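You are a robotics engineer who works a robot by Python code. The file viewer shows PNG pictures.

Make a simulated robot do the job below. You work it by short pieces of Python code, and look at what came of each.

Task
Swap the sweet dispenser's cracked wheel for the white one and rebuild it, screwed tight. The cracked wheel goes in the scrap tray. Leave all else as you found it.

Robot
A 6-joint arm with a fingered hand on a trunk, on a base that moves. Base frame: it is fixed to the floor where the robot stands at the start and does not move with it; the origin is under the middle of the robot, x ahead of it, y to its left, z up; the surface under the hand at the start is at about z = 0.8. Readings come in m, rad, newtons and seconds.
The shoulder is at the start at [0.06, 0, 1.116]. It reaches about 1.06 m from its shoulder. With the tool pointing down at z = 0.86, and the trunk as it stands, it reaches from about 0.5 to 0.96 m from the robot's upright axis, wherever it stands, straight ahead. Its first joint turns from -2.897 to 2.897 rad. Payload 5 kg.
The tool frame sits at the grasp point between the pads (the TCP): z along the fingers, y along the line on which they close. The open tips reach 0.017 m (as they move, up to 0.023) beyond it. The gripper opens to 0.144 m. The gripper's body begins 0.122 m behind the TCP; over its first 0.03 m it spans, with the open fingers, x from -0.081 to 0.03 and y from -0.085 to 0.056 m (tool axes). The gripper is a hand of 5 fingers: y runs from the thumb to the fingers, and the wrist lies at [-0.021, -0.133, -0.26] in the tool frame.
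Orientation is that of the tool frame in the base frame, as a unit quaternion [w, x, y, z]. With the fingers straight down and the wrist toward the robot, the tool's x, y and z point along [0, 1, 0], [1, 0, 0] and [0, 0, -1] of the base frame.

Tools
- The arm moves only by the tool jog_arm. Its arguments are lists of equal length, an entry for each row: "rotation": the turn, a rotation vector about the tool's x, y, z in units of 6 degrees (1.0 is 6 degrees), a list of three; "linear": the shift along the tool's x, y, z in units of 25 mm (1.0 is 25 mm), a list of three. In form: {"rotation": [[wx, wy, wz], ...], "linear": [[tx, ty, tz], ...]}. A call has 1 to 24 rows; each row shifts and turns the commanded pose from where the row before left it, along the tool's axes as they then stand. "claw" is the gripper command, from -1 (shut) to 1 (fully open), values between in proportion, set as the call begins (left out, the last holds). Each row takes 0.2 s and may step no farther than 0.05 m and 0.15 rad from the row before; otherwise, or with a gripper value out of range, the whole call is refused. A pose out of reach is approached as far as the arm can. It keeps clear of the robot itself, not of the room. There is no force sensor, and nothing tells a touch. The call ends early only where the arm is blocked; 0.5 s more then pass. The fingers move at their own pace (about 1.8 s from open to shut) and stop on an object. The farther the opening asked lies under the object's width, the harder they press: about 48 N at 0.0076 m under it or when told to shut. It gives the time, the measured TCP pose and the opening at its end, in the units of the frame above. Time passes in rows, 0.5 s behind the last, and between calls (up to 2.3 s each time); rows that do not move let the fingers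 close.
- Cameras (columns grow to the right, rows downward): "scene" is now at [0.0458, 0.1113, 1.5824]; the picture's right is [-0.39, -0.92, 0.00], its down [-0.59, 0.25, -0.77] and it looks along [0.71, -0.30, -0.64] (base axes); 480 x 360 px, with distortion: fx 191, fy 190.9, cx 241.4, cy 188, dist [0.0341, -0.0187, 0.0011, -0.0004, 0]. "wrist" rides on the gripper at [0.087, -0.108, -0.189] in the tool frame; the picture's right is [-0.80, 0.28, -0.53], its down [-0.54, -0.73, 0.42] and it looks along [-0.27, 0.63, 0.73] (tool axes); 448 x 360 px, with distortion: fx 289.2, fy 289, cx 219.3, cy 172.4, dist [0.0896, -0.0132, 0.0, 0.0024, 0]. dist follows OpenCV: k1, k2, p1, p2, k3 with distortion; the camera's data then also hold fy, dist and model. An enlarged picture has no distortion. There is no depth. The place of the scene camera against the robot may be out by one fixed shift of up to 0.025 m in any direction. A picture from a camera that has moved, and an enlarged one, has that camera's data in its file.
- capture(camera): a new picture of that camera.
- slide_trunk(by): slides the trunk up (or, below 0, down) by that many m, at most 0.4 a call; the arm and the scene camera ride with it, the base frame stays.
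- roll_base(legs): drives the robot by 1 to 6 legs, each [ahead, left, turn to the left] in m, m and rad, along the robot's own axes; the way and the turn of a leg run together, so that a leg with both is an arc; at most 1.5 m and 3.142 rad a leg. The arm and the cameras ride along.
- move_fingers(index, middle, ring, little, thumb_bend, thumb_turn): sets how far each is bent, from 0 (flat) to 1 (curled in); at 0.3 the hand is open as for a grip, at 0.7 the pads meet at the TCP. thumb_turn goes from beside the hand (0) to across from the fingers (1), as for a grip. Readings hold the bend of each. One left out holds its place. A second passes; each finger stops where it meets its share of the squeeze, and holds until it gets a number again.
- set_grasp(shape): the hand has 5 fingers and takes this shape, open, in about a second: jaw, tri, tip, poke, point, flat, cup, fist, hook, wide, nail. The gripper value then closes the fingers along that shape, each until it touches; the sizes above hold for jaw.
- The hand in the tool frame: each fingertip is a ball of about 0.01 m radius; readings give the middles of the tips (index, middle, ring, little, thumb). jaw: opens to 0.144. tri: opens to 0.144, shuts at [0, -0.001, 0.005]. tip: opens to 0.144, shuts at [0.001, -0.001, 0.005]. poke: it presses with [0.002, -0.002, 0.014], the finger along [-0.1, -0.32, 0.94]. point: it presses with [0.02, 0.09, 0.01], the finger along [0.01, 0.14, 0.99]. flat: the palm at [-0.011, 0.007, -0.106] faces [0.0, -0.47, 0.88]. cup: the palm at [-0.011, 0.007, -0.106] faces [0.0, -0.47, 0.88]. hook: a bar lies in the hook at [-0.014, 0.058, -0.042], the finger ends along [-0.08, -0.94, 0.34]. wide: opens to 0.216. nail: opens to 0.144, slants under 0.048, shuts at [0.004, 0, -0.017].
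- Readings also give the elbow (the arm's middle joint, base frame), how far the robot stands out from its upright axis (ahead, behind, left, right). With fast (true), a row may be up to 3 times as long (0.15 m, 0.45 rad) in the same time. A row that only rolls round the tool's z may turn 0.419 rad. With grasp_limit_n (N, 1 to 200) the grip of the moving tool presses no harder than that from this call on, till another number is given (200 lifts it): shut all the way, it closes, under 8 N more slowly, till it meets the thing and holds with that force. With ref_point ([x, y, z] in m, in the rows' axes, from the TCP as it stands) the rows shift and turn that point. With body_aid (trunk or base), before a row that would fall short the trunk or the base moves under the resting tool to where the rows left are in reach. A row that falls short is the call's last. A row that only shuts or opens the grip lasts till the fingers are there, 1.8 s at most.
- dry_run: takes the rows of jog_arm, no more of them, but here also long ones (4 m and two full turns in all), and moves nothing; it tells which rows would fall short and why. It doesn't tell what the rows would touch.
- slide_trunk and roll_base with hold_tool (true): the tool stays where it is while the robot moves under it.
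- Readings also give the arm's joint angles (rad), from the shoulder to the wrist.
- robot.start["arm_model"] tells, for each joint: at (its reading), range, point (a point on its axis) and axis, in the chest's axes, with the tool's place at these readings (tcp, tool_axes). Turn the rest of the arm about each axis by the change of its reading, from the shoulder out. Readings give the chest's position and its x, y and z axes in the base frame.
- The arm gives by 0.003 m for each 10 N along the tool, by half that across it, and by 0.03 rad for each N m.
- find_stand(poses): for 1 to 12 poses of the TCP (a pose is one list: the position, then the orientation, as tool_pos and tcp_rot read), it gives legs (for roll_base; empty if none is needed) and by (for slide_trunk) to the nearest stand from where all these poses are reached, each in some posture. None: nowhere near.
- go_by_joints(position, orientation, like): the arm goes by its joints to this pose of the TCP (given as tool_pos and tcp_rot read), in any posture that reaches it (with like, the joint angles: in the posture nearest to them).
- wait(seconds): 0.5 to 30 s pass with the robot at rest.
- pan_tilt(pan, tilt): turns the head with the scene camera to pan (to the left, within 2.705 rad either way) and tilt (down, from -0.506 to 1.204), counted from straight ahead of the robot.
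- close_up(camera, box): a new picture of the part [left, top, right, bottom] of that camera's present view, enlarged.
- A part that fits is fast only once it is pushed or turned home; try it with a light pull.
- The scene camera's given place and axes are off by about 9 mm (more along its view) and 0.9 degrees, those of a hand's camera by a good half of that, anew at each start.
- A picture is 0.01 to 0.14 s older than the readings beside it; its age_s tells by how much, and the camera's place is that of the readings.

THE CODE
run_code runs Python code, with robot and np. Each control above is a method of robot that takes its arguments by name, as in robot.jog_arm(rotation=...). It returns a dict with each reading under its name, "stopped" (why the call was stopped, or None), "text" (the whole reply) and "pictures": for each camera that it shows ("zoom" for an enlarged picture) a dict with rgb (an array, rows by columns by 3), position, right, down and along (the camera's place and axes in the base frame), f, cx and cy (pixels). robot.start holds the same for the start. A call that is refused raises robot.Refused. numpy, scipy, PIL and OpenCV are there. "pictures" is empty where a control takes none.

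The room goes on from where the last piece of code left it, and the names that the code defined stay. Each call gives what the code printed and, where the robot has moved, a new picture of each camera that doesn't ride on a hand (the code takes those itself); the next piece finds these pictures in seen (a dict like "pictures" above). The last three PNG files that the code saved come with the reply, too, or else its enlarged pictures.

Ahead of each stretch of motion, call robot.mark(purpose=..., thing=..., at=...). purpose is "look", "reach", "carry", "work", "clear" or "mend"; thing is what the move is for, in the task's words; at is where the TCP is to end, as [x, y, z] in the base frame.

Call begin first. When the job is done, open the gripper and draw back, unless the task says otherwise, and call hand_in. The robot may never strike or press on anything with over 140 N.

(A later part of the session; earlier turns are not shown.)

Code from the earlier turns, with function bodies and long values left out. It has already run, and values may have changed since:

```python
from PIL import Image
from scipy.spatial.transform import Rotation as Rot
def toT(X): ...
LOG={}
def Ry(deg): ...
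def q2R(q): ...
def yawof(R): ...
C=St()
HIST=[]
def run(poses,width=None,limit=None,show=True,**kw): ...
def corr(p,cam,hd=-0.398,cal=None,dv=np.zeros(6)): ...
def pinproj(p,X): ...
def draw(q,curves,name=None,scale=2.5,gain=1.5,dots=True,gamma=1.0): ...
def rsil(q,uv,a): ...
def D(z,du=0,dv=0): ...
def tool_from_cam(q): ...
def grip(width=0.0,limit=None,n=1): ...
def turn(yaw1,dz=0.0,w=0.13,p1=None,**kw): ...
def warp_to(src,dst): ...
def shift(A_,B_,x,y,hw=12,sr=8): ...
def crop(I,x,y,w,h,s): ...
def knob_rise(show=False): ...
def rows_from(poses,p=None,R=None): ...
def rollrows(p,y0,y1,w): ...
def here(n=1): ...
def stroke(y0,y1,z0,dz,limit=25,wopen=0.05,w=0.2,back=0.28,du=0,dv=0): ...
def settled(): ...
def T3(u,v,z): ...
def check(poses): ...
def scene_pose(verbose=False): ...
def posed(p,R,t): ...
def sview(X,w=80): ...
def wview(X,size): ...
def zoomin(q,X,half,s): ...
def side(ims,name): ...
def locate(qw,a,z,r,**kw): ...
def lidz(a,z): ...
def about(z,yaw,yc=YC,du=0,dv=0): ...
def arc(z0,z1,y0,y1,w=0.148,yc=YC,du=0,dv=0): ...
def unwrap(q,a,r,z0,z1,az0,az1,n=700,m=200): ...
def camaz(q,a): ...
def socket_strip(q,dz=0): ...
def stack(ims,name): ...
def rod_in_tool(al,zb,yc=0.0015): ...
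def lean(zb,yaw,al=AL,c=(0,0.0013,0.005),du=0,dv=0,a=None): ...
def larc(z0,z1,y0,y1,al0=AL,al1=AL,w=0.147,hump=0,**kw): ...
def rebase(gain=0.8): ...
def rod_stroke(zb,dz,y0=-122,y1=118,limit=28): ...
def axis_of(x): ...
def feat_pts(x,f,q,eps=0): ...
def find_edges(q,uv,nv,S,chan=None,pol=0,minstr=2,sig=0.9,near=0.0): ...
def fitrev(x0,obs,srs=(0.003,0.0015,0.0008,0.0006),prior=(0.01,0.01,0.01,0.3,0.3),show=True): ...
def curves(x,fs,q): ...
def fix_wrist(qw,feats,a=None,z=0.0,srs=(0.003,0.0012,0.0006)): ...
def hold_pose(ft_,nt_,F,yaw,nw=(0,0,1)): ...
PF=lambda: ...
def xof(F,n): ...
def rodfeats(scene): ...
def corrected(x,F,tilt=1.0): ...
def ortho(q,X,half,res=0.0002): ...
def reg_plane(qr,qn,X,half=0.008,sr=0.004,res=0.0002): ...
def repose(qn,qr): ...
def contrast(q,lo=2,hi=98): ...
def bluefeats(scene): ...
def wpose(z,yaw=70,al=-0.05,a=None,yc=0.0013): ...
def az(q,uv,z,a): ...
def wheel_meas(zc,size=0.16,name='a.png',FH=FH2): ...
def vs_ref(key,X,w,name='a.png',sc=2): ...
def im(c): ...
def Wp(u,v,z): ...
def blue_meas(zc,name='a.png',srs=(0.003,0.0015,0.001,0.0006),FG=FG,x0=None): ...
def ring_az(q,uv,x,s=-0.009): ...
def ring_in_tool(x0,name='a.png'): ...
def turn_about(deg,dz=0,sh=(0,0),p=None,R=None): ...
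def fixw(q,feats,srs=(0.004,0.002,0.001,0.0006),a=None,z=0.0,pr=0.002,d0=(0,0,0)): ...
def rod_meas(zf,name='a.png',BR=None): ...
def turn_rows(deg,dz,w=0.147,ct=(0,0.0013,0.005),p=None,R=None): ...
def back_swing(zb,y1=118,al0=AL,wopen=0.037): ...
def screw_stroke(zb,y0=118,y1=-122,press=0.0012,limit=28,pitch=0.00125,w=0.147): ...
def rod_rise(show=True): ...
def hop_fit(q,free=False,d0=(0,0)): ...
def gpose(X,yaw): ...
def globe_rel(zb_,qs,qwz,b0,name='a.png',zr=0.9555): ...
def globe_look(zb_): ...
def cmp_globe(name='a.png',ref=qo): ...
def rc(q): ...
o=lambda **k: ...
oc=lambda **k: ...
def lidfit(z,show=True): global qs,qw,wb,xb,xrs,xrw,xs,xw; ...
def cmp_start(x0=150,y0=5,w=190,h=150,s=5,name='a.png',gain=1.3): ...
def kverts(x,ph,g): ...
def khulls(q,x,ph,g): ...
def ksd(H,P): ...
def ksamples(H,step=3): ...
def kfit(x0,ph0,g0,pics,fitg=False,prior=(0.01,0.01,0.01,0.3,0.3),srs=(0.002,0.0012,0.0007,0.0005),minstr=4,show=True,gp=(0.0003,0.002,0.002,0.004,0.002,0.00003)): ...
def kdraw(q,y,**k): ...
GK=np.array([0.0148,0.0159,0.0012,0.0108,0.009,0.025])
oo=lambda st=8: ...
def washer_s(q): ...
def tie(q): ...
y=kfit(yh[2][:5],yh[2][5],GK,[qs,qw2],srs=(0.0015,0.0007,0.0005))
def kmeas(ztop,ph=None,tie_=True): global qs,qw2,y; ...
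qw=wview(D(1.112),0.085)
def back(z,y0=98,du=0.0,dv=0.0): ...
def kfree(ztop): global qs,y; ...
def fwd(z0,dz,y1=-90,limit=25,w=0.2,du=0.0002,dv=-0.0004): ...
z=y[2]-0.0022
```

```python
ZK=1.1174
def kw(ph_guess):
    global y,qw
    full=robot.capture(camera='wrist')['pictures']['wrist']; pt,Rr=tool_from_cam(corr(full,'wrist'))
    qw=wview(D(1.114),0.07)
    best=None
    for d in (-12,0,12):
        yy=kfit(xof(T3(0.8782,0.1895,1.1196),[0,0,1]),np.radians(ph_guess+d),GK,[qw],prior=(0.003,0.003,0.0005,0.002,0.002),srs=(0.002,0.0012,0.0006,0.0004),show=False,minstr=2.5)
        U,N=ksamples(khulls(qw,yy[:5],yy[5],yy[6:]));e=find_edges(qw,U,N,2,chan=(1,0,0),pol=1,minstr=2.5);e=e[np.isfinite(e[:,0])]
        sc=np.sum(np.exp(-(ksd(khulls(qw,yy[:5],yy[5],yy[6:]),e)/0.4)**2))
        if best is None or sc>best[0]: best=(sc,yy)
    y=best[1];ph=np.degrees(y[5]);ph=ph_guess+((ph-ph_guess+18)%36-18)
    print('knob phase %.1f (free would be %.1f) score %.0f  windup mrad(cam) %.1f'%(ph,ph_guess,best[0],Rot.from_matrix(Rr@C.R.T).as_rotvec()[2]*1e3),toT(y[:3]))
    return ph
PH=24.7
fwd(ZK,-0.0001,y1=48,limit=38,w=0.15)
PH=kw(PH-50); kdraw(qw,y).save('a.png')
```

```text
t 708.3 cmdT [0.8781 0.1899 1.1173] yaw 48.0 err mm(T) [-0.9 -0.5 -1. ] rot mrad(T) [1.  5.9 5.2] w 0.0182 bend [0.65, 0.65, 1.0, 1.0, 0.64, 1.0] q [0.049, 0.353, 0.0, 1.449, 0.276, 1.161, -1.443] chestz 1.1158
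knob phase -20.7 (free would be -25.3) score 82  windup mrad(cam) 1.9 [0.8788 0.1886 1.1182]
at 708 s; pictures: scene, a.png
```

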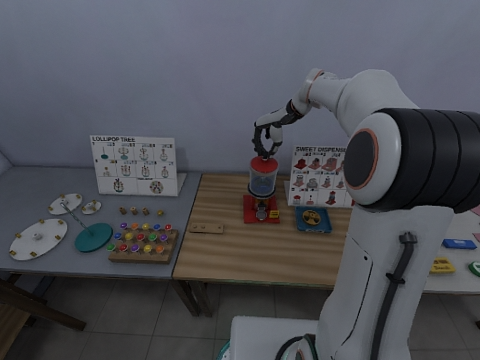

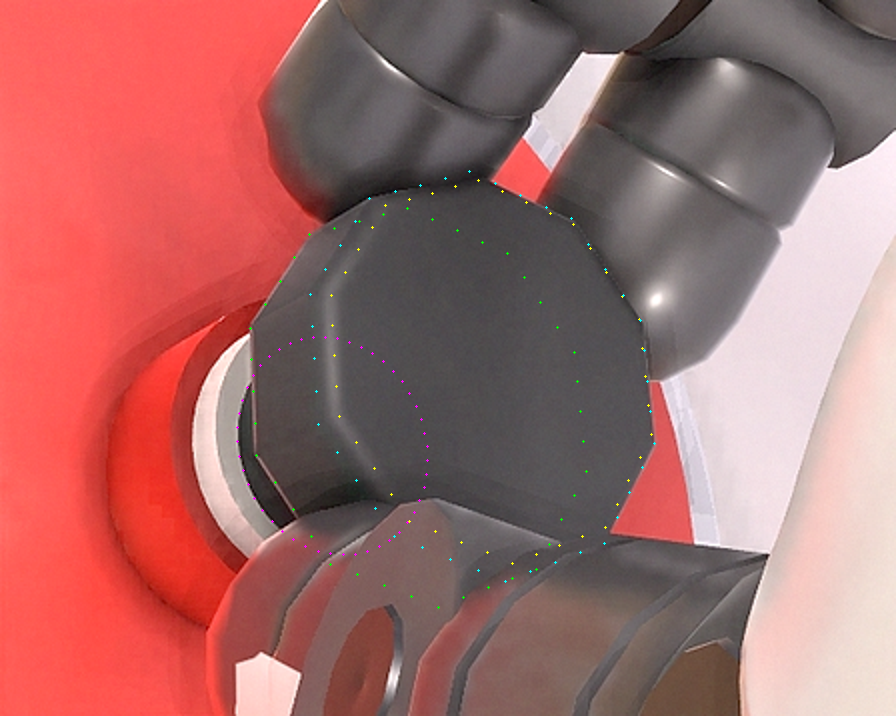

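```python
def more(deg,w=0.15):
    y0=yawof(C.R); run(rollrows(C.p.copy(),y0,y0-deg,w))
    return Rot.from_matrix(q2R(C.last['tcp_rot'])@C.R.T).as_rotvec()[2]*1e3
ims=[]
for k in range(3):
    wu=more(36); g_=PH-36; PH=kw(g_); ims.append(kdraw(qw,y))
    if wu>9 or PH-g_>4: break
side(ims[-2:],'a.png') if len(ims)>1 else ims[0].save('a.png')
```

```text
t 709.9 cmdT [0.8781 0.1899 1.1173] yaw 12.0 err mm(T) [-1.2 -0.7 -0.9] rot mrad(T) [ 4.5 -0.1 -3.8] w 0.0177 bend [0.65, 0.65, 1.0, 1.0, 0.64, 1.0] q [-0.073, 0.199, 0.0, 1.655, -0.063, 0.756, -0.405] chestz 1.1159
knob phase -58.8 (free would be -56.7) score 86  windup mrad(cam) -1.1 [0.8795 0.1894 1.1196]
t 711.5 cmdT [0.8781 0.1899 1.1173] yaw -24.0 err mm(T) [-1.3 -0.2 -0.9] rot mrad(T) [1.4 1.4 0.8] w 0.0178 bend [0.65, 0.65, 1.0, 1.0, 0.64, 1.0] q [-0.234, 0.225, 0.0, 1.621, -0.775, 0.967, 0.663] chestz 1.1159
knob phase -94.9 (free would be -94.8) score 78  windup mrad(cam) -0.9 [0.8768 0.1899 1.1194]
t 713.0 cmdT [0.8781 0.1899 1.1173] yaw -60.0 err mm(T) [0.7 0.6 1.3] rot mrad(T) [0.  0.  1.5] w 0.0177 bend [0.65, 0.65, 1.0, 1.0, 0.64, 1.0] q [-0.332, 0.407, 0.0, 1.372, -1.11, 1.538, 1.098] chestz 1.1159
knob phase -129.5 (free would be -130.9) score 67  windup mrad(cam) -0.7 [0.8786 0.1896 1.1189]
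at 713 s; pictures: scene, a.png
```

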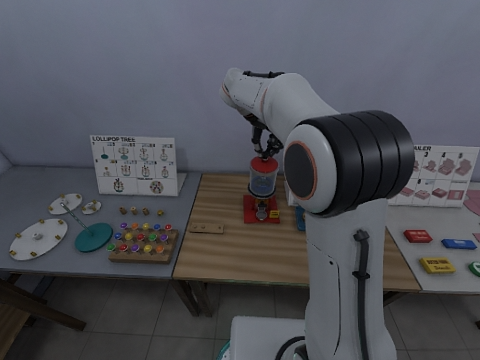

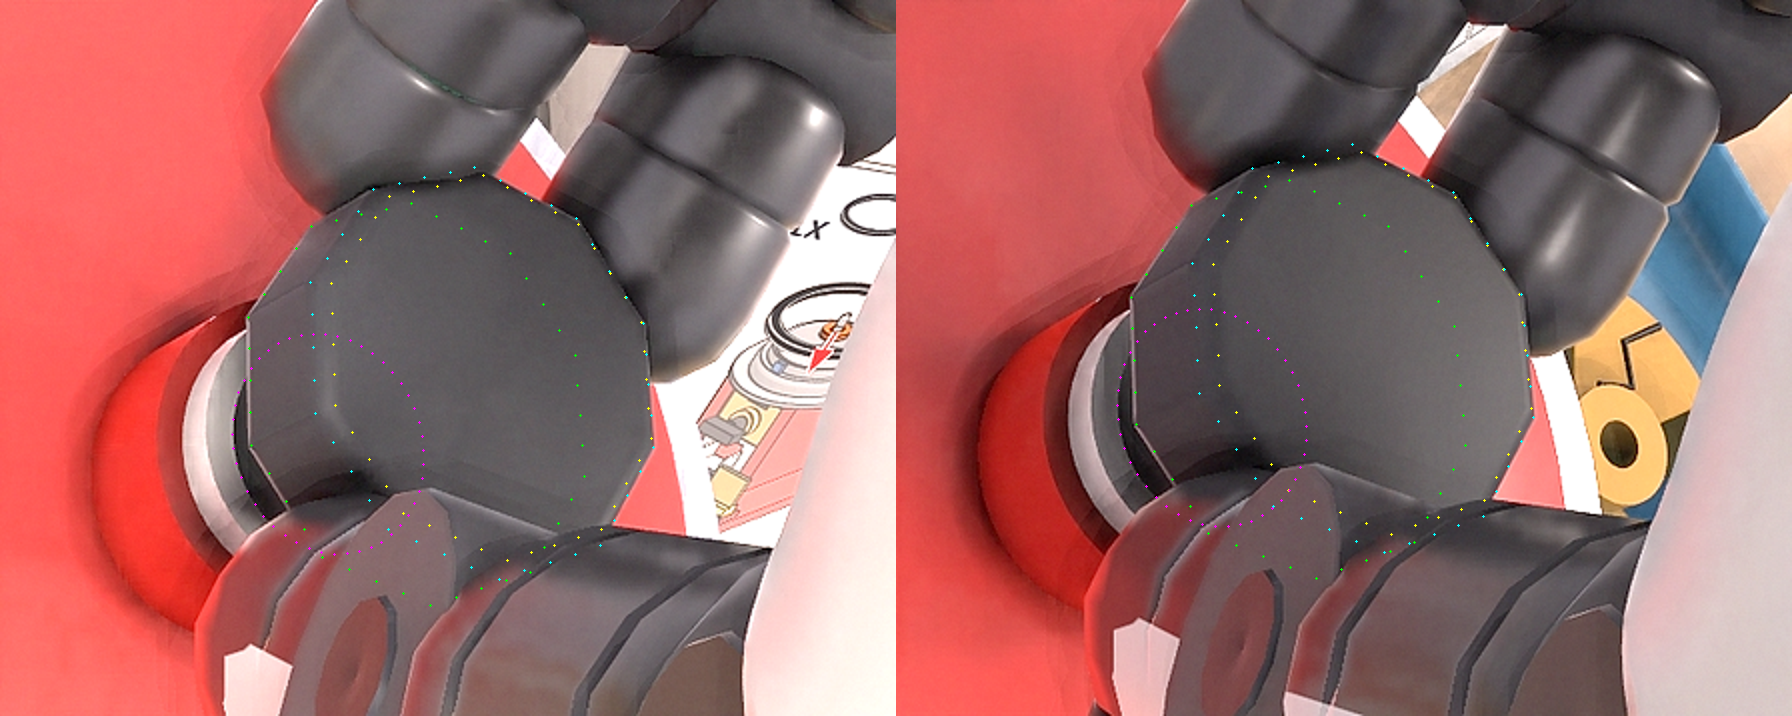

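```python
print(C.last["joints allow a turn about the tool's z of"])
wu=more(30); g_=PH-30; PH=kw(g_); kdraw(qw,y).save('a.png')
print(C.last["joints allow a turn about the tool's z of"])
```

```text
[0.873, -2.967]
t 714.2 cmdT [0.8781 0.1899 1.1173] yaw -90.0 err mm(T) [0.8 0.7 1.4] rot mrad(T) [-0.8 -6.3  2.3] w 0.0169 bend [0.65, 0.65, 1.0, 1.0, 0.63, 1.0] q [-0.344, 0.634, 0.0, 1.03, -1.323, 2.091, 1.196] chestz 1.1165
knob phase -158.5 (free would be -159.5) score 70  windup mrad(cam) 0.2 [0.877  0.1901 1.1192]
[0.349, -3.491]
at 714 s; pictures: scene, a.png
```

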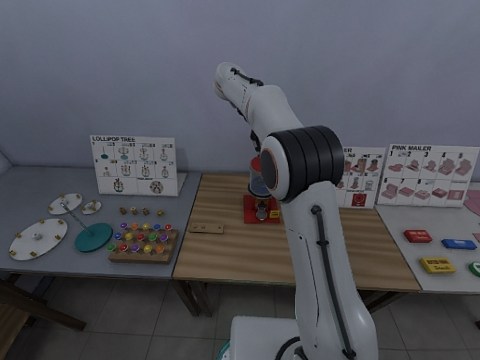

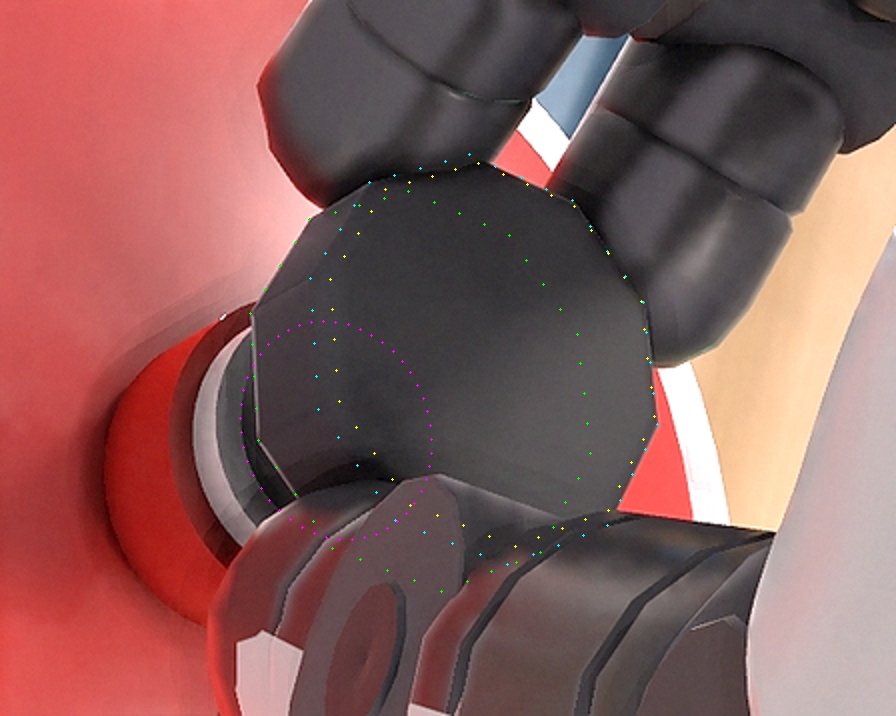

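```python
back(1.1168,y0=90,du=0.0002,dv=-0.0004); kfree(1.1192); knob_rise()
A1,B1=cmp_start(x0=205,y0=10,w=85,h=90,s=10,name='b.png',gain=1.6)
```

```text
t 719.0 cmdT [0.8781 0.1899 1.1168] yaw 90.0 err mm(T) [ 1.5 -1.2  0.2] rot mrad(T) [-2.4  1.6  4.2] w 0.0504 bend [0.56, 0.56, 0.95, 0.96, 0.56, 1.0] q [0.072, 0.665, 0.0, 0.981, 0.04, 1.888, -2.279] chestz 1.1156
washer shift mm [-0.13 -0.1   0.  ]
knob top [0.8782 0.1894 1.1194] phase 22.1 score 69
ref [ 0.67 -0.04] knob (0.51, -0.15, 0.997) rise mm 0.10 lid (-0.24, 0.73, 0.995) socket (0.53, -0.12, 0.976) base (0.28, 0.02, 0.996)
at 719 s; pictures: scene, a.png, b.png
```

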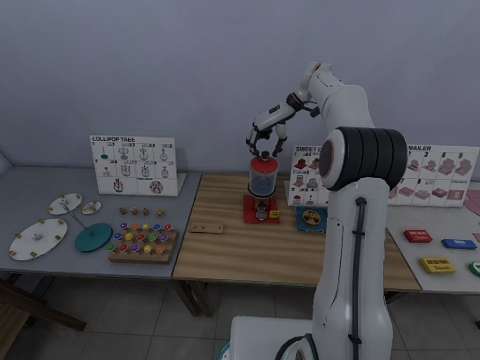

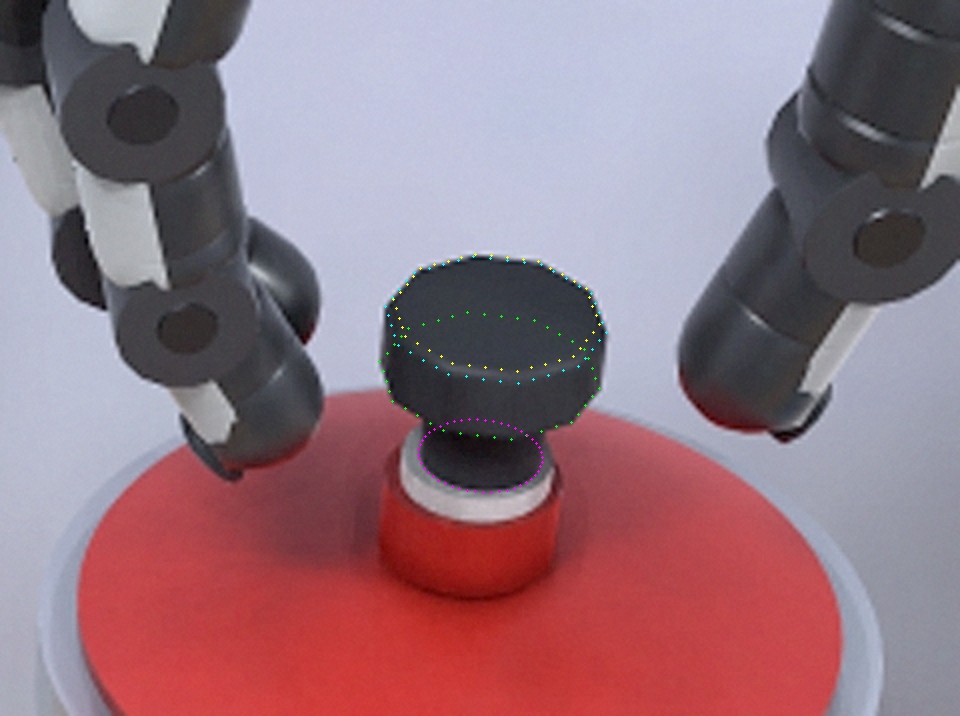

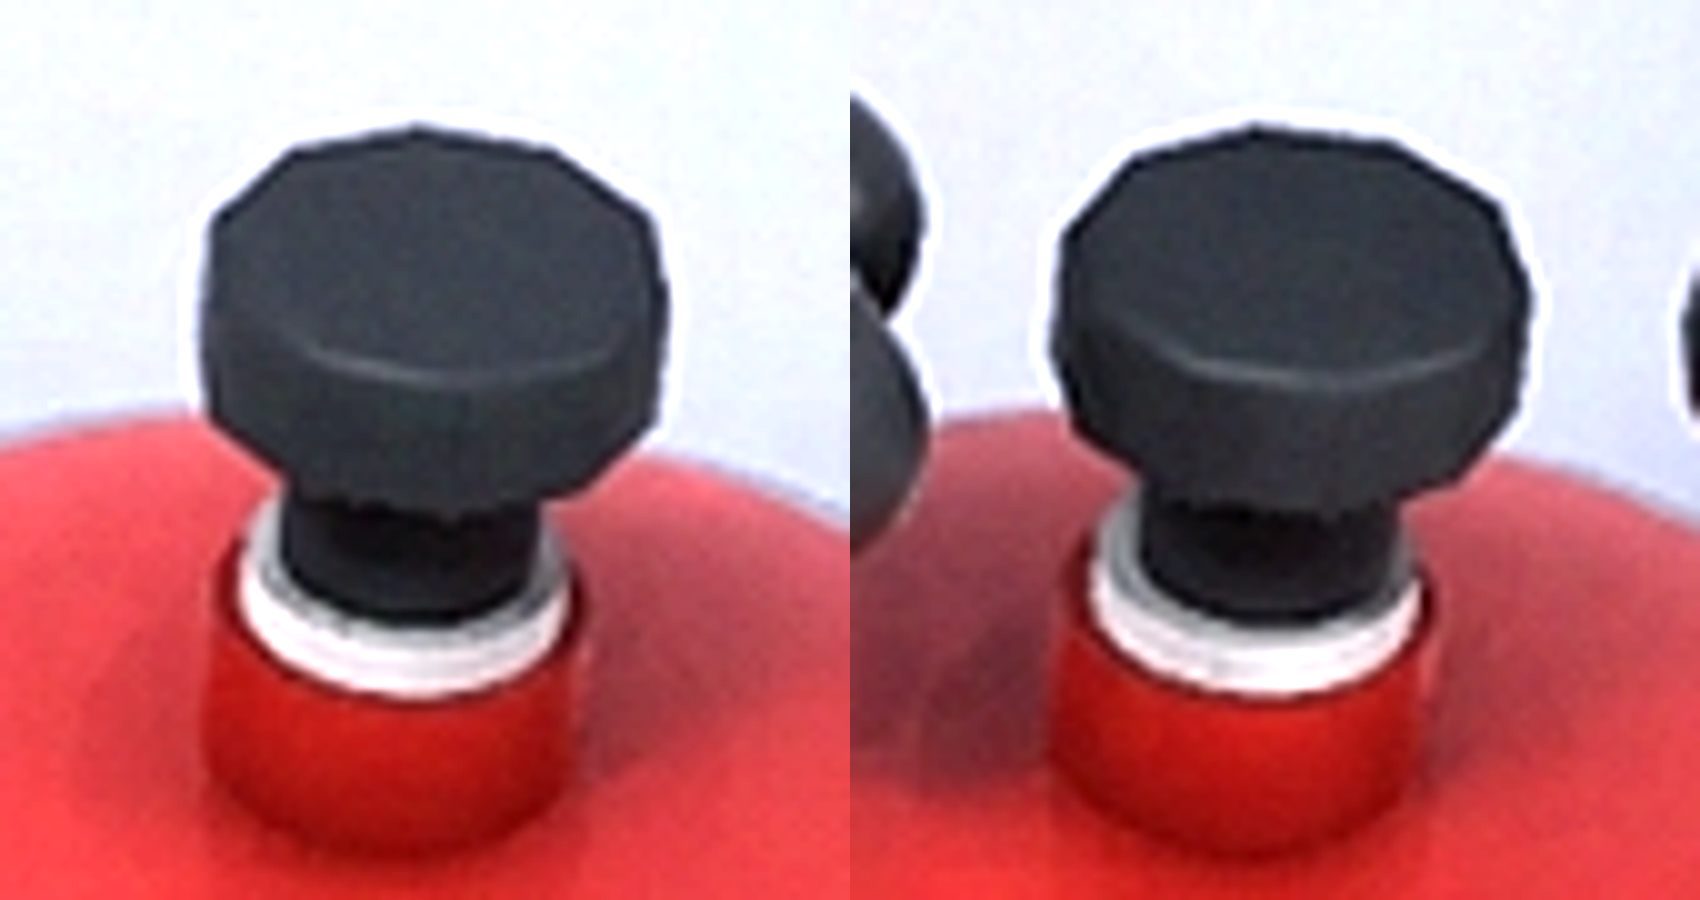

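```python
PH=22.1
fwd(1.1172,-0.0001,y1=62,limit=38,w=0.13)
g_=PH-28;PH=kw(g_); ims=[kdraw(qw,y)]
wu=Rot.from_matrix(q2R(C.last['tcp_rot'])@C.R.T).as_rotvec()[2]*1e3
for k in range(3):
    if wu>9 or PH-g_>7: break
    wu=more(22,w=0.13); g_=PH-22; PH=kw(g_); ims.append(kdraw(qw,y))
side(ims[-2:],'a.png') if len(ims)>1 else ims[0].save('a.png')
```

```text
t 722.1 cmdT [0.8781 0.1899 1.1171] yaw 62.0 err mm(T) [-1.1 -1.2  0. ] rot mrad(T) [8.1 1.6 2.7] w 0.0185 bend [0.65, 0.65, 1.0, 1.0, 0.63, 1.0] q [0.072, 0.442, 0.0, 1.326, 0.258, 1.381, -1.744] chestz 1.1156
knob phase -1.1 (free would be -5.9) score 81  windup mrad(cam) 4.5 [0.8787 0.1896 1.1192]
t 723.4 cmdT [0.8781 0.1899 1.1171] yaw 40.0 err mm(T) [-0.9 -0.9  0.1] rot mrad(T) [2.4 1.5 3.9] w 0.0184 bend [0.65, 0.65, 1.0, 1.0, 0.63, 1.0] q [0.028, 0.304, 0.0, 1.517, 0.267, 1.037, -1.258] chestz 1.1155
knob phase -23.7 (free would be -23.1) score 81  windup mrad(cam) 2.0 [0.8774 0.1901 1.119 ]
t 724.9 cmdT [0.8781 0.1899 1.1171] yaw 18.0 err mm(T) [-0.7 -0.9  0.2] rot mrad(T) [ 1.8 -0.8  6.2] w 0.0182 bend [0.65, 0.66, 1.0, 1.0, 0.63, 1.0] q [-0.047, 0.215, 0.0, 1.634, 0.056, 0.792, -0.628] chestz 1.1155
knob phase -46.5 (free would be -45.7) score 83  windup mrad(cam) 7.0 [0.8785 0.1895 1.1181]
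t 726.2 cmdT [0.8781 0.1899 1.1171] yaw -4.0 err mm(T) [-0.6 -1.1  0.3] rot mrad(T) [-0.7 -4.4  5.6] w 0.0178 bend [0.65, 0.65, 1.0, 1.0, 0.63, 1.0] q [-0.147, 0.187, 0.0, 1.67, -0.414, 0.764, 0.147] chestz 1.1155
knob phase -66.1 (free would be -68.5) score 81  windup mrad(cam) 3.1 [0.8784 0.1892 1.118 ]
at 726 s; pictures: scene, a.png
```

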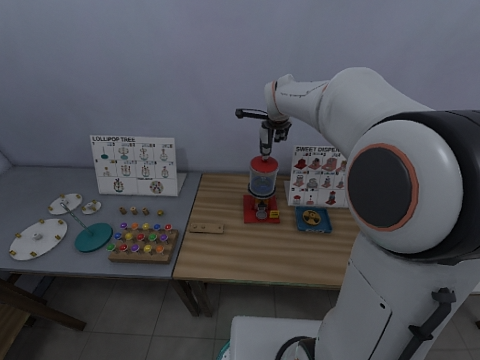

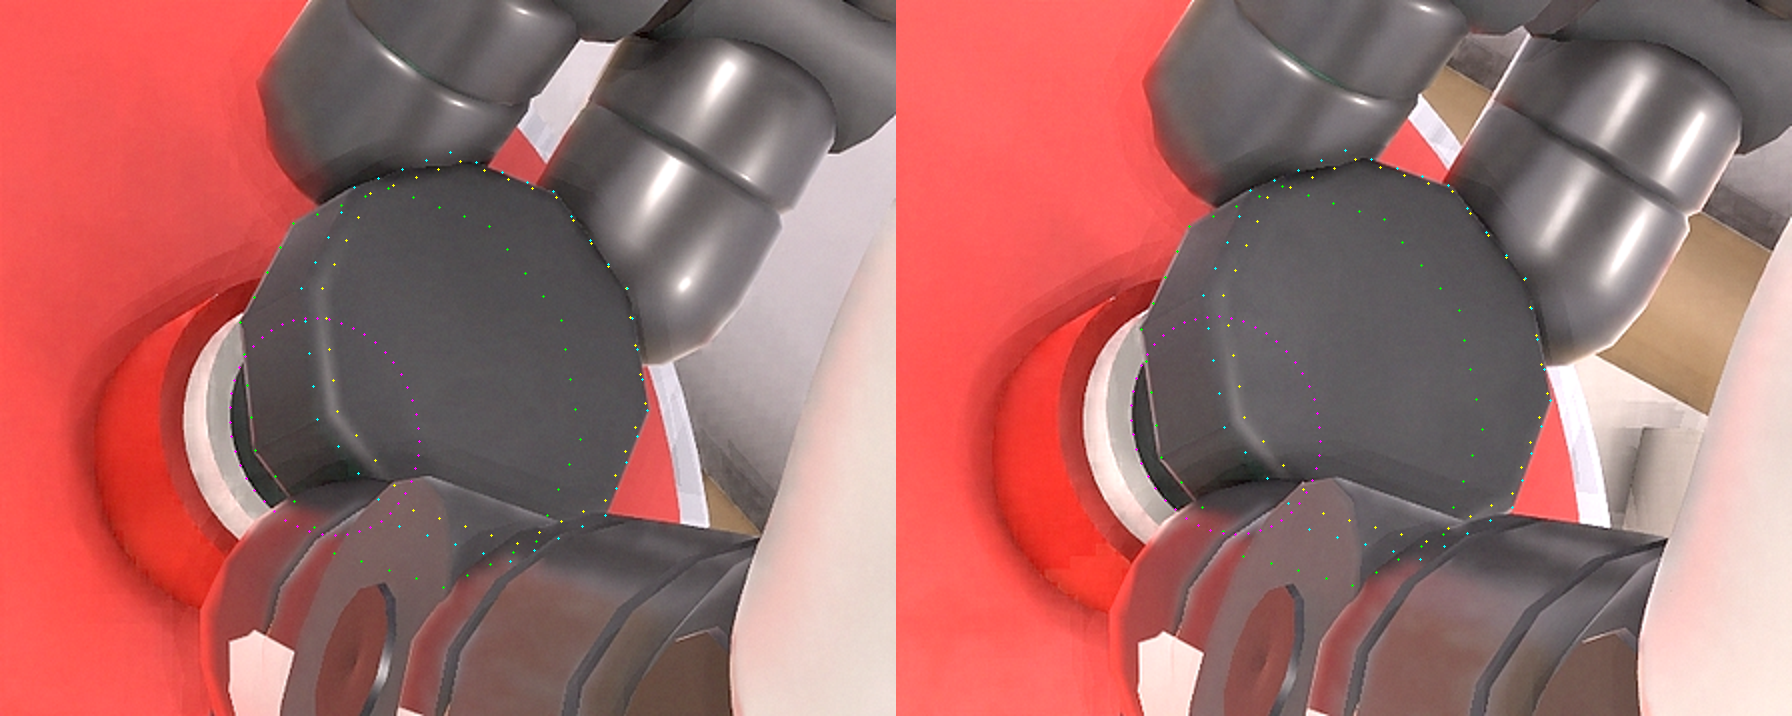

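```python
qs=sview(D(0.97),60); ref=LOG['b_globe']['qs'] if isinstance(LOG['b_globe'],dict) and 'qs' in LOG['b_globe'] else LOG['b_globe']
B_=warp_to(qs,ref)
uv=pinproj(ref,D(0.96)[None])[0];x0,y0=int(uv[0]-95),int(uv[1]-75)
Image.fromarray(np.clip(np.hstack([crop(ref['rgb'],x0,y0,190,170,5),crop(B_,x0,y0,190,170,5)])*1.6,0,255).astype(np.uint8)).save('a.png')
```

```text
at 726 s; pictures: a.png
```

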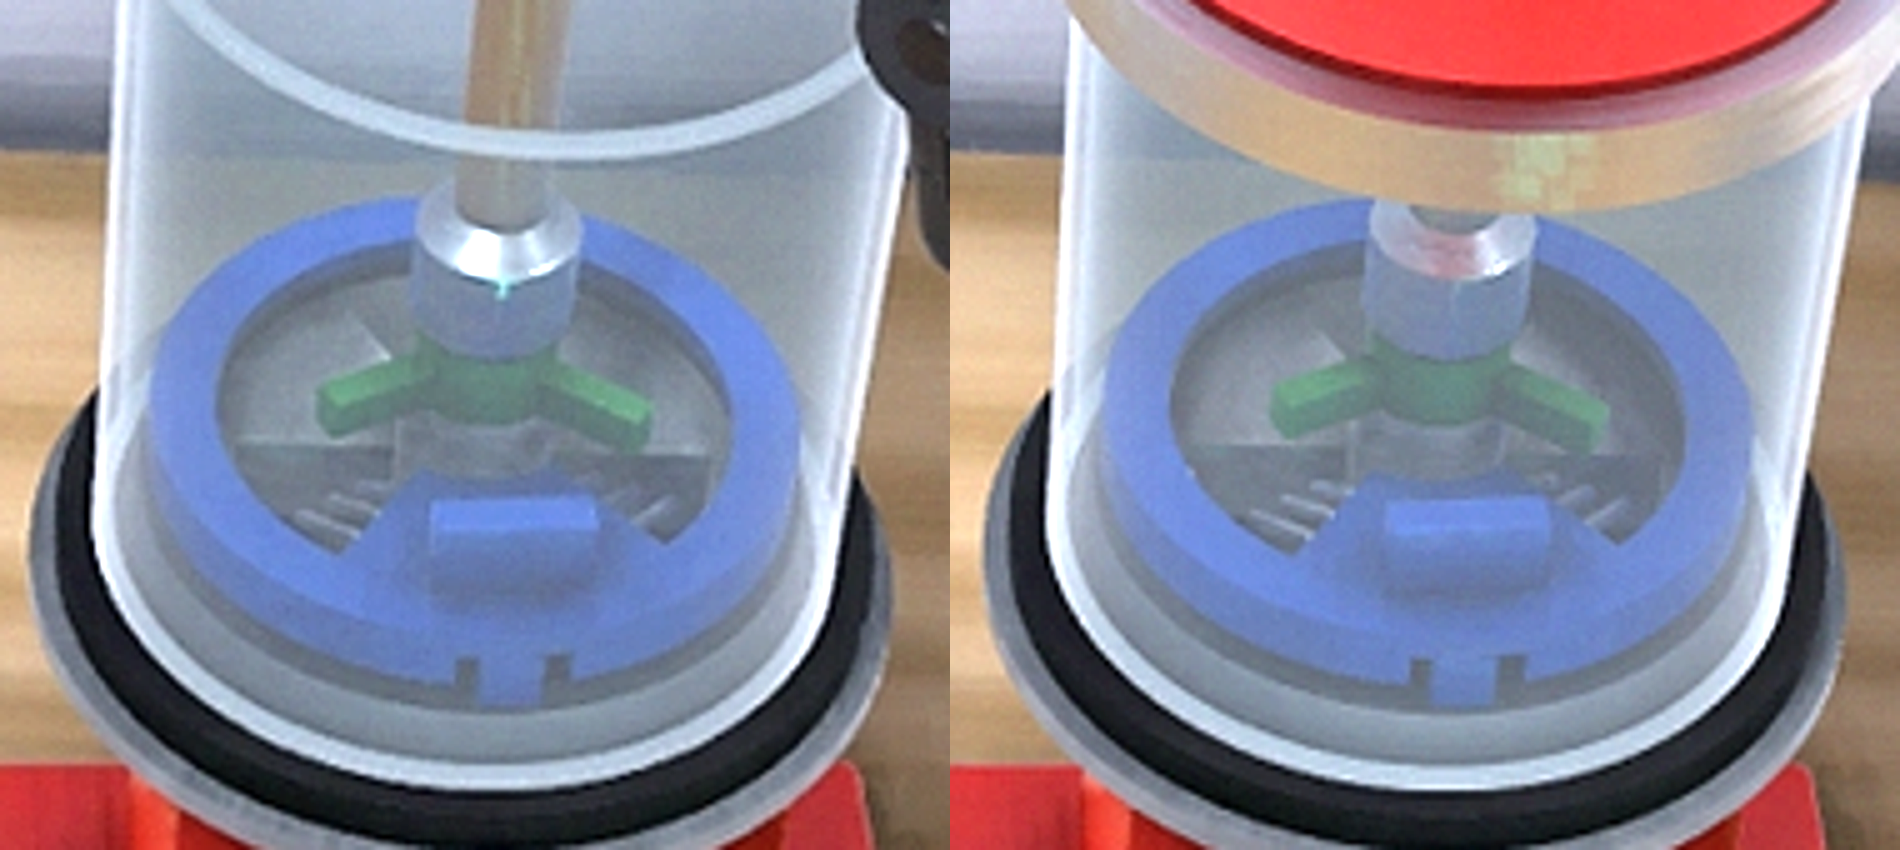

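```python
ims=[]
for k in range(3):
    wu=more(24,w=0.13); g_=PH-24; PH=kw(g_); ims.append(kdraw(qw,y))
    if wu>12 or PH-g_>7: break
side(ims[-2:],'a.png') if len(ims)>1 else ims[0].save('a.png')
```

```text
t 727.4 cmdT [0.8781 0.1899 1.1171] yaw -28.0 err mm(T) [ 1.  -0.3  1.2] rot mrad(T) [ 3.9 -7.3  8.6] w 0.0174 bend [0.65, 0.66, 1.0, 1.0, 0.63, 1.0] q [-0.248, 0.234, 0.0, 1.609, -0.826, 1.009, 0.738] chestz 1.1155
knob phase -91.9 (free would be -90.1) score 79  windup mrad(cam) 6.3 [0.8796 0.1894 1.1184]
t 728.6 cmdT [0.8781 0.1899 1.1171] yaw -52.0 err mm(T) [ 1.3 -0.3  1.2] rot mrad(T) [ 1.3 -6.2  8.6] w 0.0172 bend [0.65, 0.66, 1.0, 1.0, 0.63, 1.0] q [-0.318, 0.351, 0.0, 1.454, -1.054, 1.384, 1.045] chestz 1.1156
knob phase -114.6 (free would be -115.9) score 72  windup mrad(cam) 8.1 [0.8774 0.1895 1.1185]
t 730.0 cmdT [0.8781 0.1899 1.1171] yaw -76.0 err mm(T) [ 1.6 -0.4  1.4] rot mrad(T) [0.  0.  6.5] w 0.0169 bend [0.66, 0.66, 1.0, 1.0, 0.63, 1.0] q [-0.344, 0.522, 0.0, 1.201, -1.213, 1.82, 1.168] chestz 1.1155
knob phase -133.3 (free would be -138.6) score 61  windup mrad(cam) 6.8 [0.8773 0.1903 1.1163]
at 730 s; pictures: scene, a.png
```

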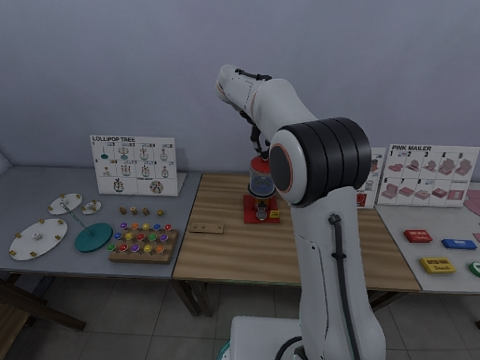

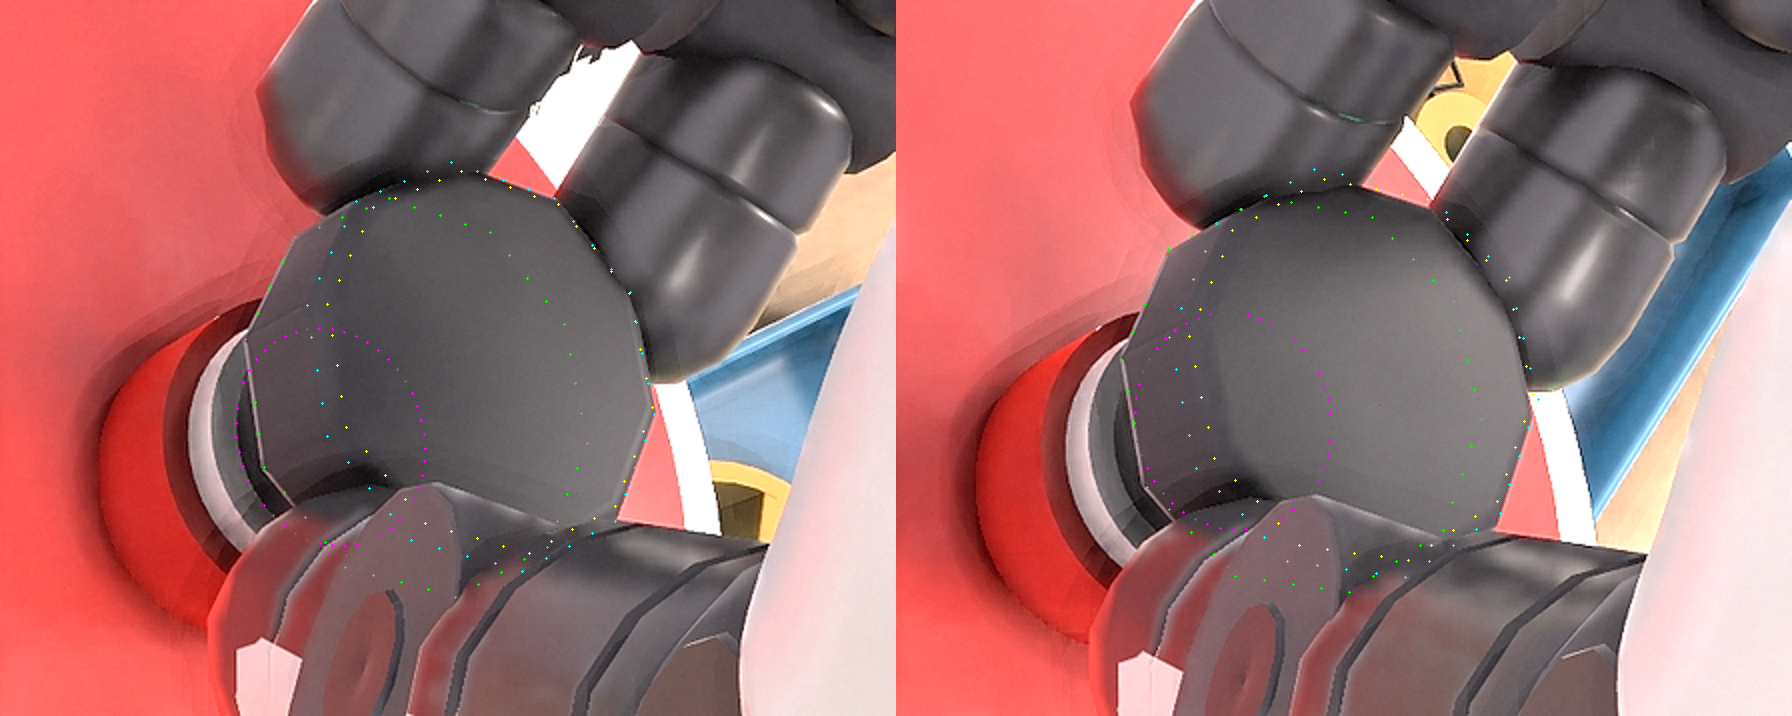

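```python
for i,(p,R,r) in enumerate(HIST):
    if i<24 or i>len(HIST)-36:
        print(i,r['t'],round(yawof(R),1),r['width'],'windup %.1f'%(Rot.from_matrix(q2R(r['tcp_rot'])@R.T).as_rotvec()[2]*1e3),'z err %.1f'%((r['tool_pos'][2]-p[2])*1e3))
print([k for k in LOG])
print(C.last["joints allow a turn about the tool's z of"])
```

```text
0 6.6 -25.0 0.0998 windup 1.2 z err -1.1
1 8.3 -58.0 0.0733 windup 0.6 z err 0.4
2 10.3 -85.0 0.0736 windup 0.5 z err 0.6
3 11.8 -88.0 0.055 windup 2.3 z err 0.1
4 13.5 -88.0 0.0249 windup -0.1 z err 0.1
5 16.0 -38.0 0.021 windup 2.8 z err -0.8
6 18.4 30.0 0.0203 windup -3.8 z err 0.4
7 20.9 100.0 0.0202 windup -6.1 z err -0.6
8 25.9 -90.0 0.0504 windup -3.6 z err -0.3
9 31.6 98.0 0.0208 windup -5.4 z err -0.8
10 36.4 -90.0 0.0489 windup -1.6 z err -0.5
11 41.7 98.0 0.019 windup -1.5 z err -1.0
12 46.6 -90.0 0.0493 windup 0.3 z err 0.1
13 52.3 98.0 0.0203 windup 0.5 z err -1.0
14 57.2 -90.0 0.0503 windup -1.6 z err 0.6
15 62.7 98.0 0.0201 windup -1.5 z err -2.2
16 63.3 98.0 0.0201 windup 0.5 z err -4.0
17 67.3 -90.0 0.0481 windup -6.0 z err -0.4
18 72.7 98.0 0.0196 windup -7.4 z err -0.4
19 77.6 -90.0 0.0487 windup 2.3 z err -0.6
20 83.0 98.0 0.0198 windup -3.5 z err -2.5
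21 87.8 -90.0 0.049 windup 0.3 z err -0.7
22 93.6 98.0 0.0223 windup -1.5 z err 0.1
23 95.9 88.0 0.0223 windup 0.3 z err 0.6
230 616.6 90.0 0.0506 windup 2.3 z err 2.2
231 620.7 70.0 0.0506 windup 0.2 z err 0.8
232 621.9 70.0 0.0506 windup 0.2 z err 1.8
233 623.8 70.0 0.0226 windup 0.2 z err 1.3
234 628.1 96.0 0.0217 windup 1.2 z err 2.7
235 630.0 96.0 0.0217 windup -0.8 z err 0.9
236 631.0 96.0 0.0217 windup -0.8 z err -0.5
237 631.8 96.0 0.0216 windup -0.8 z err 1.9
238 637.0 -90.0 0.0222 windup 0.3 z err 3.1
239 641.9 98.0 0.0507 windup 4.7 z err 1.1
240 647.3 -90.0 0.0216 windup -1.6 z err 0.5
241 652.2 98.0 0.0496 windup 2.7 z err 1.5
242 657.5 -90.0 0.0205 windup -6.0 z err 0.2
243 662.3 98.0 0.0487 windup -1.5 z err 0.0
244 667.8 -90.0 0.0197 windup 0.3 z err 0.2
245 672.7 98.0 0.0492 windup 0.8 z err 0.9
246 678.1 -90.0 0.0196 windup -1.6 z err -1.5
247 683.2 98.0 0.0506 windup 0.8 z err 0.8
248 688.8 -90.0 0.0213 windup -6.0 z err -0.7
249 693.9 98.0 0.0494 windup -3.5 z err -0.6
250 699.9 -90.0 0.0203 windup 0.3 z err -0.4
251 704.8 98.0 0.0516 windup 2.7 z err 0.8
252 708.3 48.0 0.0182 windup 5.2 z err -1.0
253 709.9 12.0 0.0177 windup -3.8 z err -0.9
254 711.5 -24.0 0.0178 windup 0.8 z err -0.9
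255 713.0 -60.0 0.0177 windup 1.5 z err 1.3
256 714.2 -90.0 0.0169 windup 2.3 z err 1.4
257 719.0 90.0 0.0504 windup 4.2 z err 0.2
258 722.1 62.0 0.0185 windup 2.7 z err 0.0
259 723.4 40.0 0.0184 windup 3.9 z err 0.1
260 724.9 18.0 0.0182 windup 6.2 z err 0.2
261 726.2 -4.0 0.0178 windup 5.6 z err 0.3
262 727.4 -28.0 0.0174 windup 8.6 z err 1.2
263 728.6 -52.0 0.0172 windup 8.6 z err 1.2
264 730.0 -76.0 0.0169 windup 6.5 z err 1.4
['s0', 'w0', 's1', 'w1', 'w2', 'w3', 'w4', 'w5', 'w6', 'w7', 'w8', 'w9', 's2', 'w10', 's3', 'a_open', 'a_globe', 'a_rod', 'a_ag', 'a_blue', 'a_wheel', 'a_empty', 'b_wheel', 'b_blue', 'b_ag', 'b_rod', 'b_globe']
[0.524, -3.316]
at 730 s; pictures: none, as the robot has not moved
```

```python
qw_prev=qw
wu=more(20,w=0.13); g_=-138.6-20; PH=kw(g_)
side([draw(qw_prev,[],scale=2,gain=1.8,gamma=0.8),kdraw(qw,y)],'a.png')
```

```text
t 731.2 cmdT [0.8781 0.1899 1.1171] yaw -96.0 err mm(T) [ 2.1 -1.2  0.7] rot mrad(T) [-5.6 -2.9 10.9] w 0.016 bend [0.67, 0.64, 1.0, 1.0, 0.63, 1.0] q [-0.339, 0.696, 0.0, 0.93, -1.393, 2.229, 1.164] chestz 1.1157
knob phase -175.1 (free would be -158.6) score 69  windup mrad(cam) 12.4 [0.8781 0.1906 1.1187]
at 731 s; pictures: scene, a.png
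```

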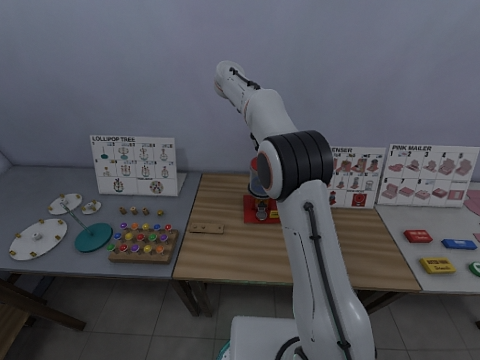

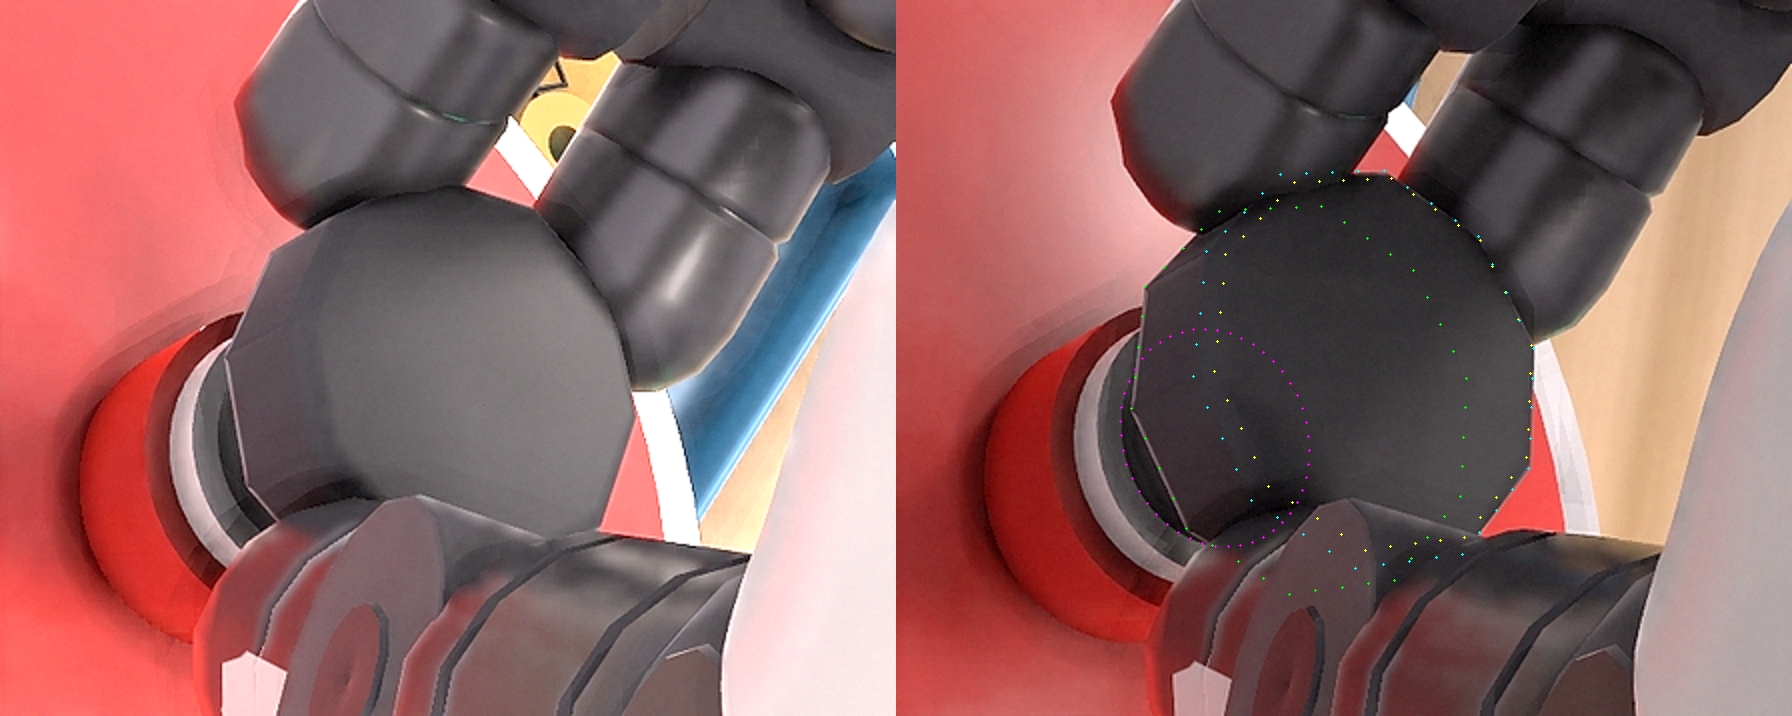

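```python
print(C.last["joints allow a turn about the tool's z of"])
qw_prev=qw
y0=yawof(C.R); run(rollrows(C.p.copy(),y0,y0-8,0.05),width=0.0,limit=48)
PH=kw(-141)
side([draw(qw_prev,[],scale=2,gain=1.8,gamma=0.8),kdraw(qw,y)],'a.png')
```

```text
[0.175, -3.665]
t 732.7 cmdT [0.8781 0.1899 1.1171] yaw -104.0 err mm(T) [-2.4  3.2  1. ] rot mrad(T) [ -2.5   5.8 -10.2] w 0.0123 bend [0.63, 0.74, 1.0, 1.0, 0.63, 1.0] q [-0.33, 0.787, 0.0, 0.78, -1.529, 2.478, 1.086] chestz 1.1142
knob phase -140.1 (free would be -141.0) score 18  windup mrad(cam) -9.2 [0.8809 0.1925 1.1195]
at 733 s; pictures: scene, a.png
```

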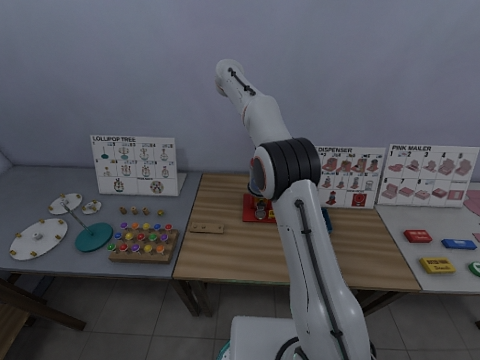

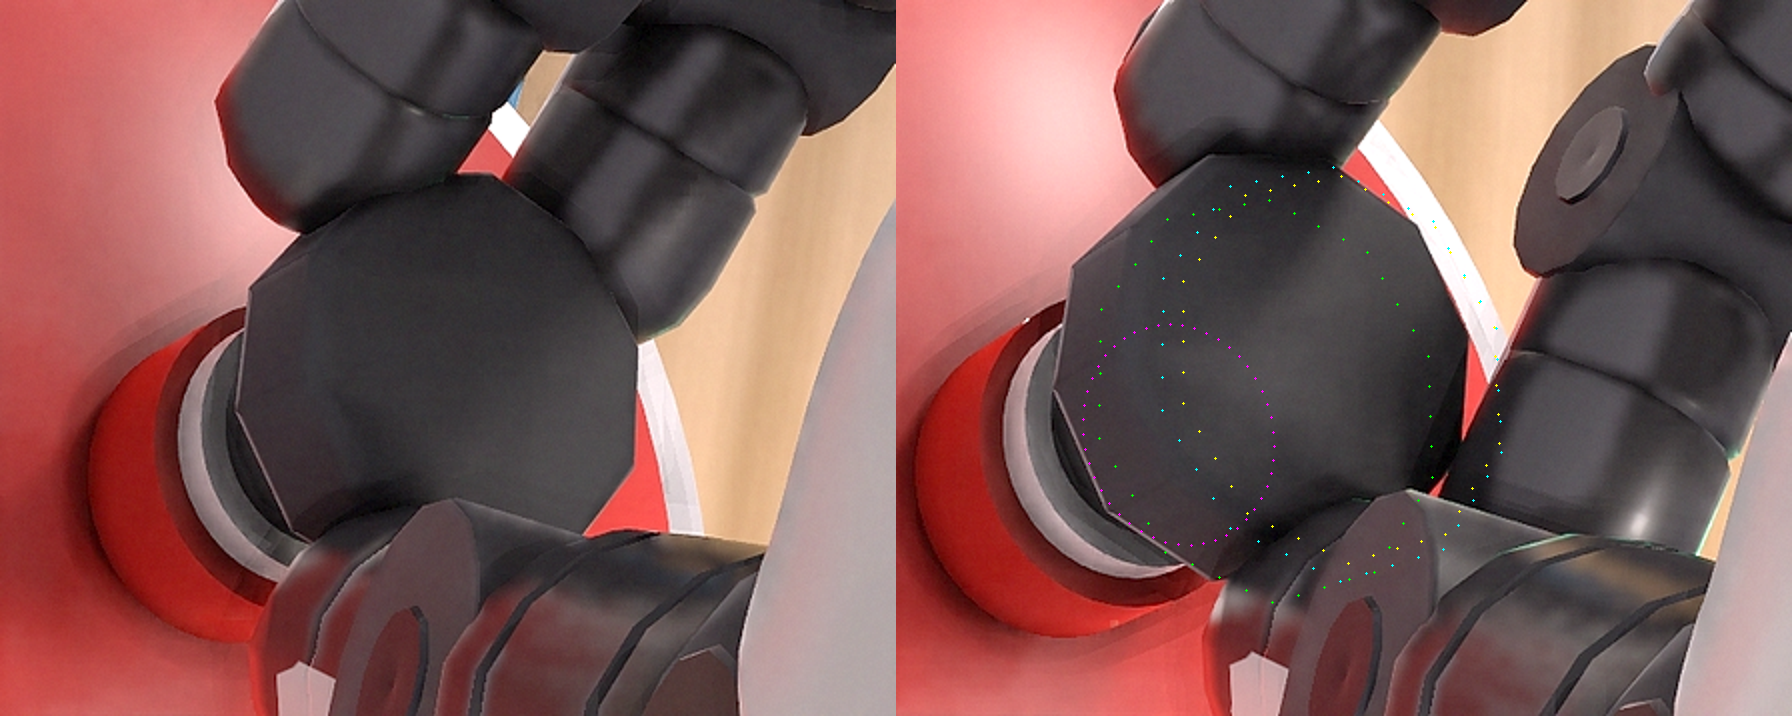

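```python
robot.mark(purpose='mend',thing="dispenser's knob",at=[float(a) for a in D(1.117)])
back(1.1166,y0=70,du=0.0002,dv=-0.0004); kfree(1.1192); knob_rise()
A1,B1=cmp_start(x0=205,y0=10,w=85,h=90,s=10,name='b.png',gain=1.6)
```

```text
t 737.4 cmdT [0.8781 0.1899 1.1166] yaw 70.0 err mm(T) [-1.4 -0.6  0.3] rot mrad(T) [0.  0.  0.9] w 0.0489 bend [0.56, 0.56, 0.95, 0.96, 0.56, 1.0] q [0.077, 0.494, 0.0, 1.246, 0.213, 1.508, -1.892] chestz 1.1158
washer shift mm [ 0.95 -0.2   0.  ]
knob top [0.8776 0.1909 1.1191] phase 31.8 score 7
ref [ 0.8167 -0.0467] knob (-5.6, -4.93, 0.995) rise mm 4.28 lid (-5.79, -5.11, 0.997) socket (-4.65, -5.55, 0.966) base (nan, nan, 0.9648240208625793)
at 737 s; pictures: scene, a.png, b.png
```

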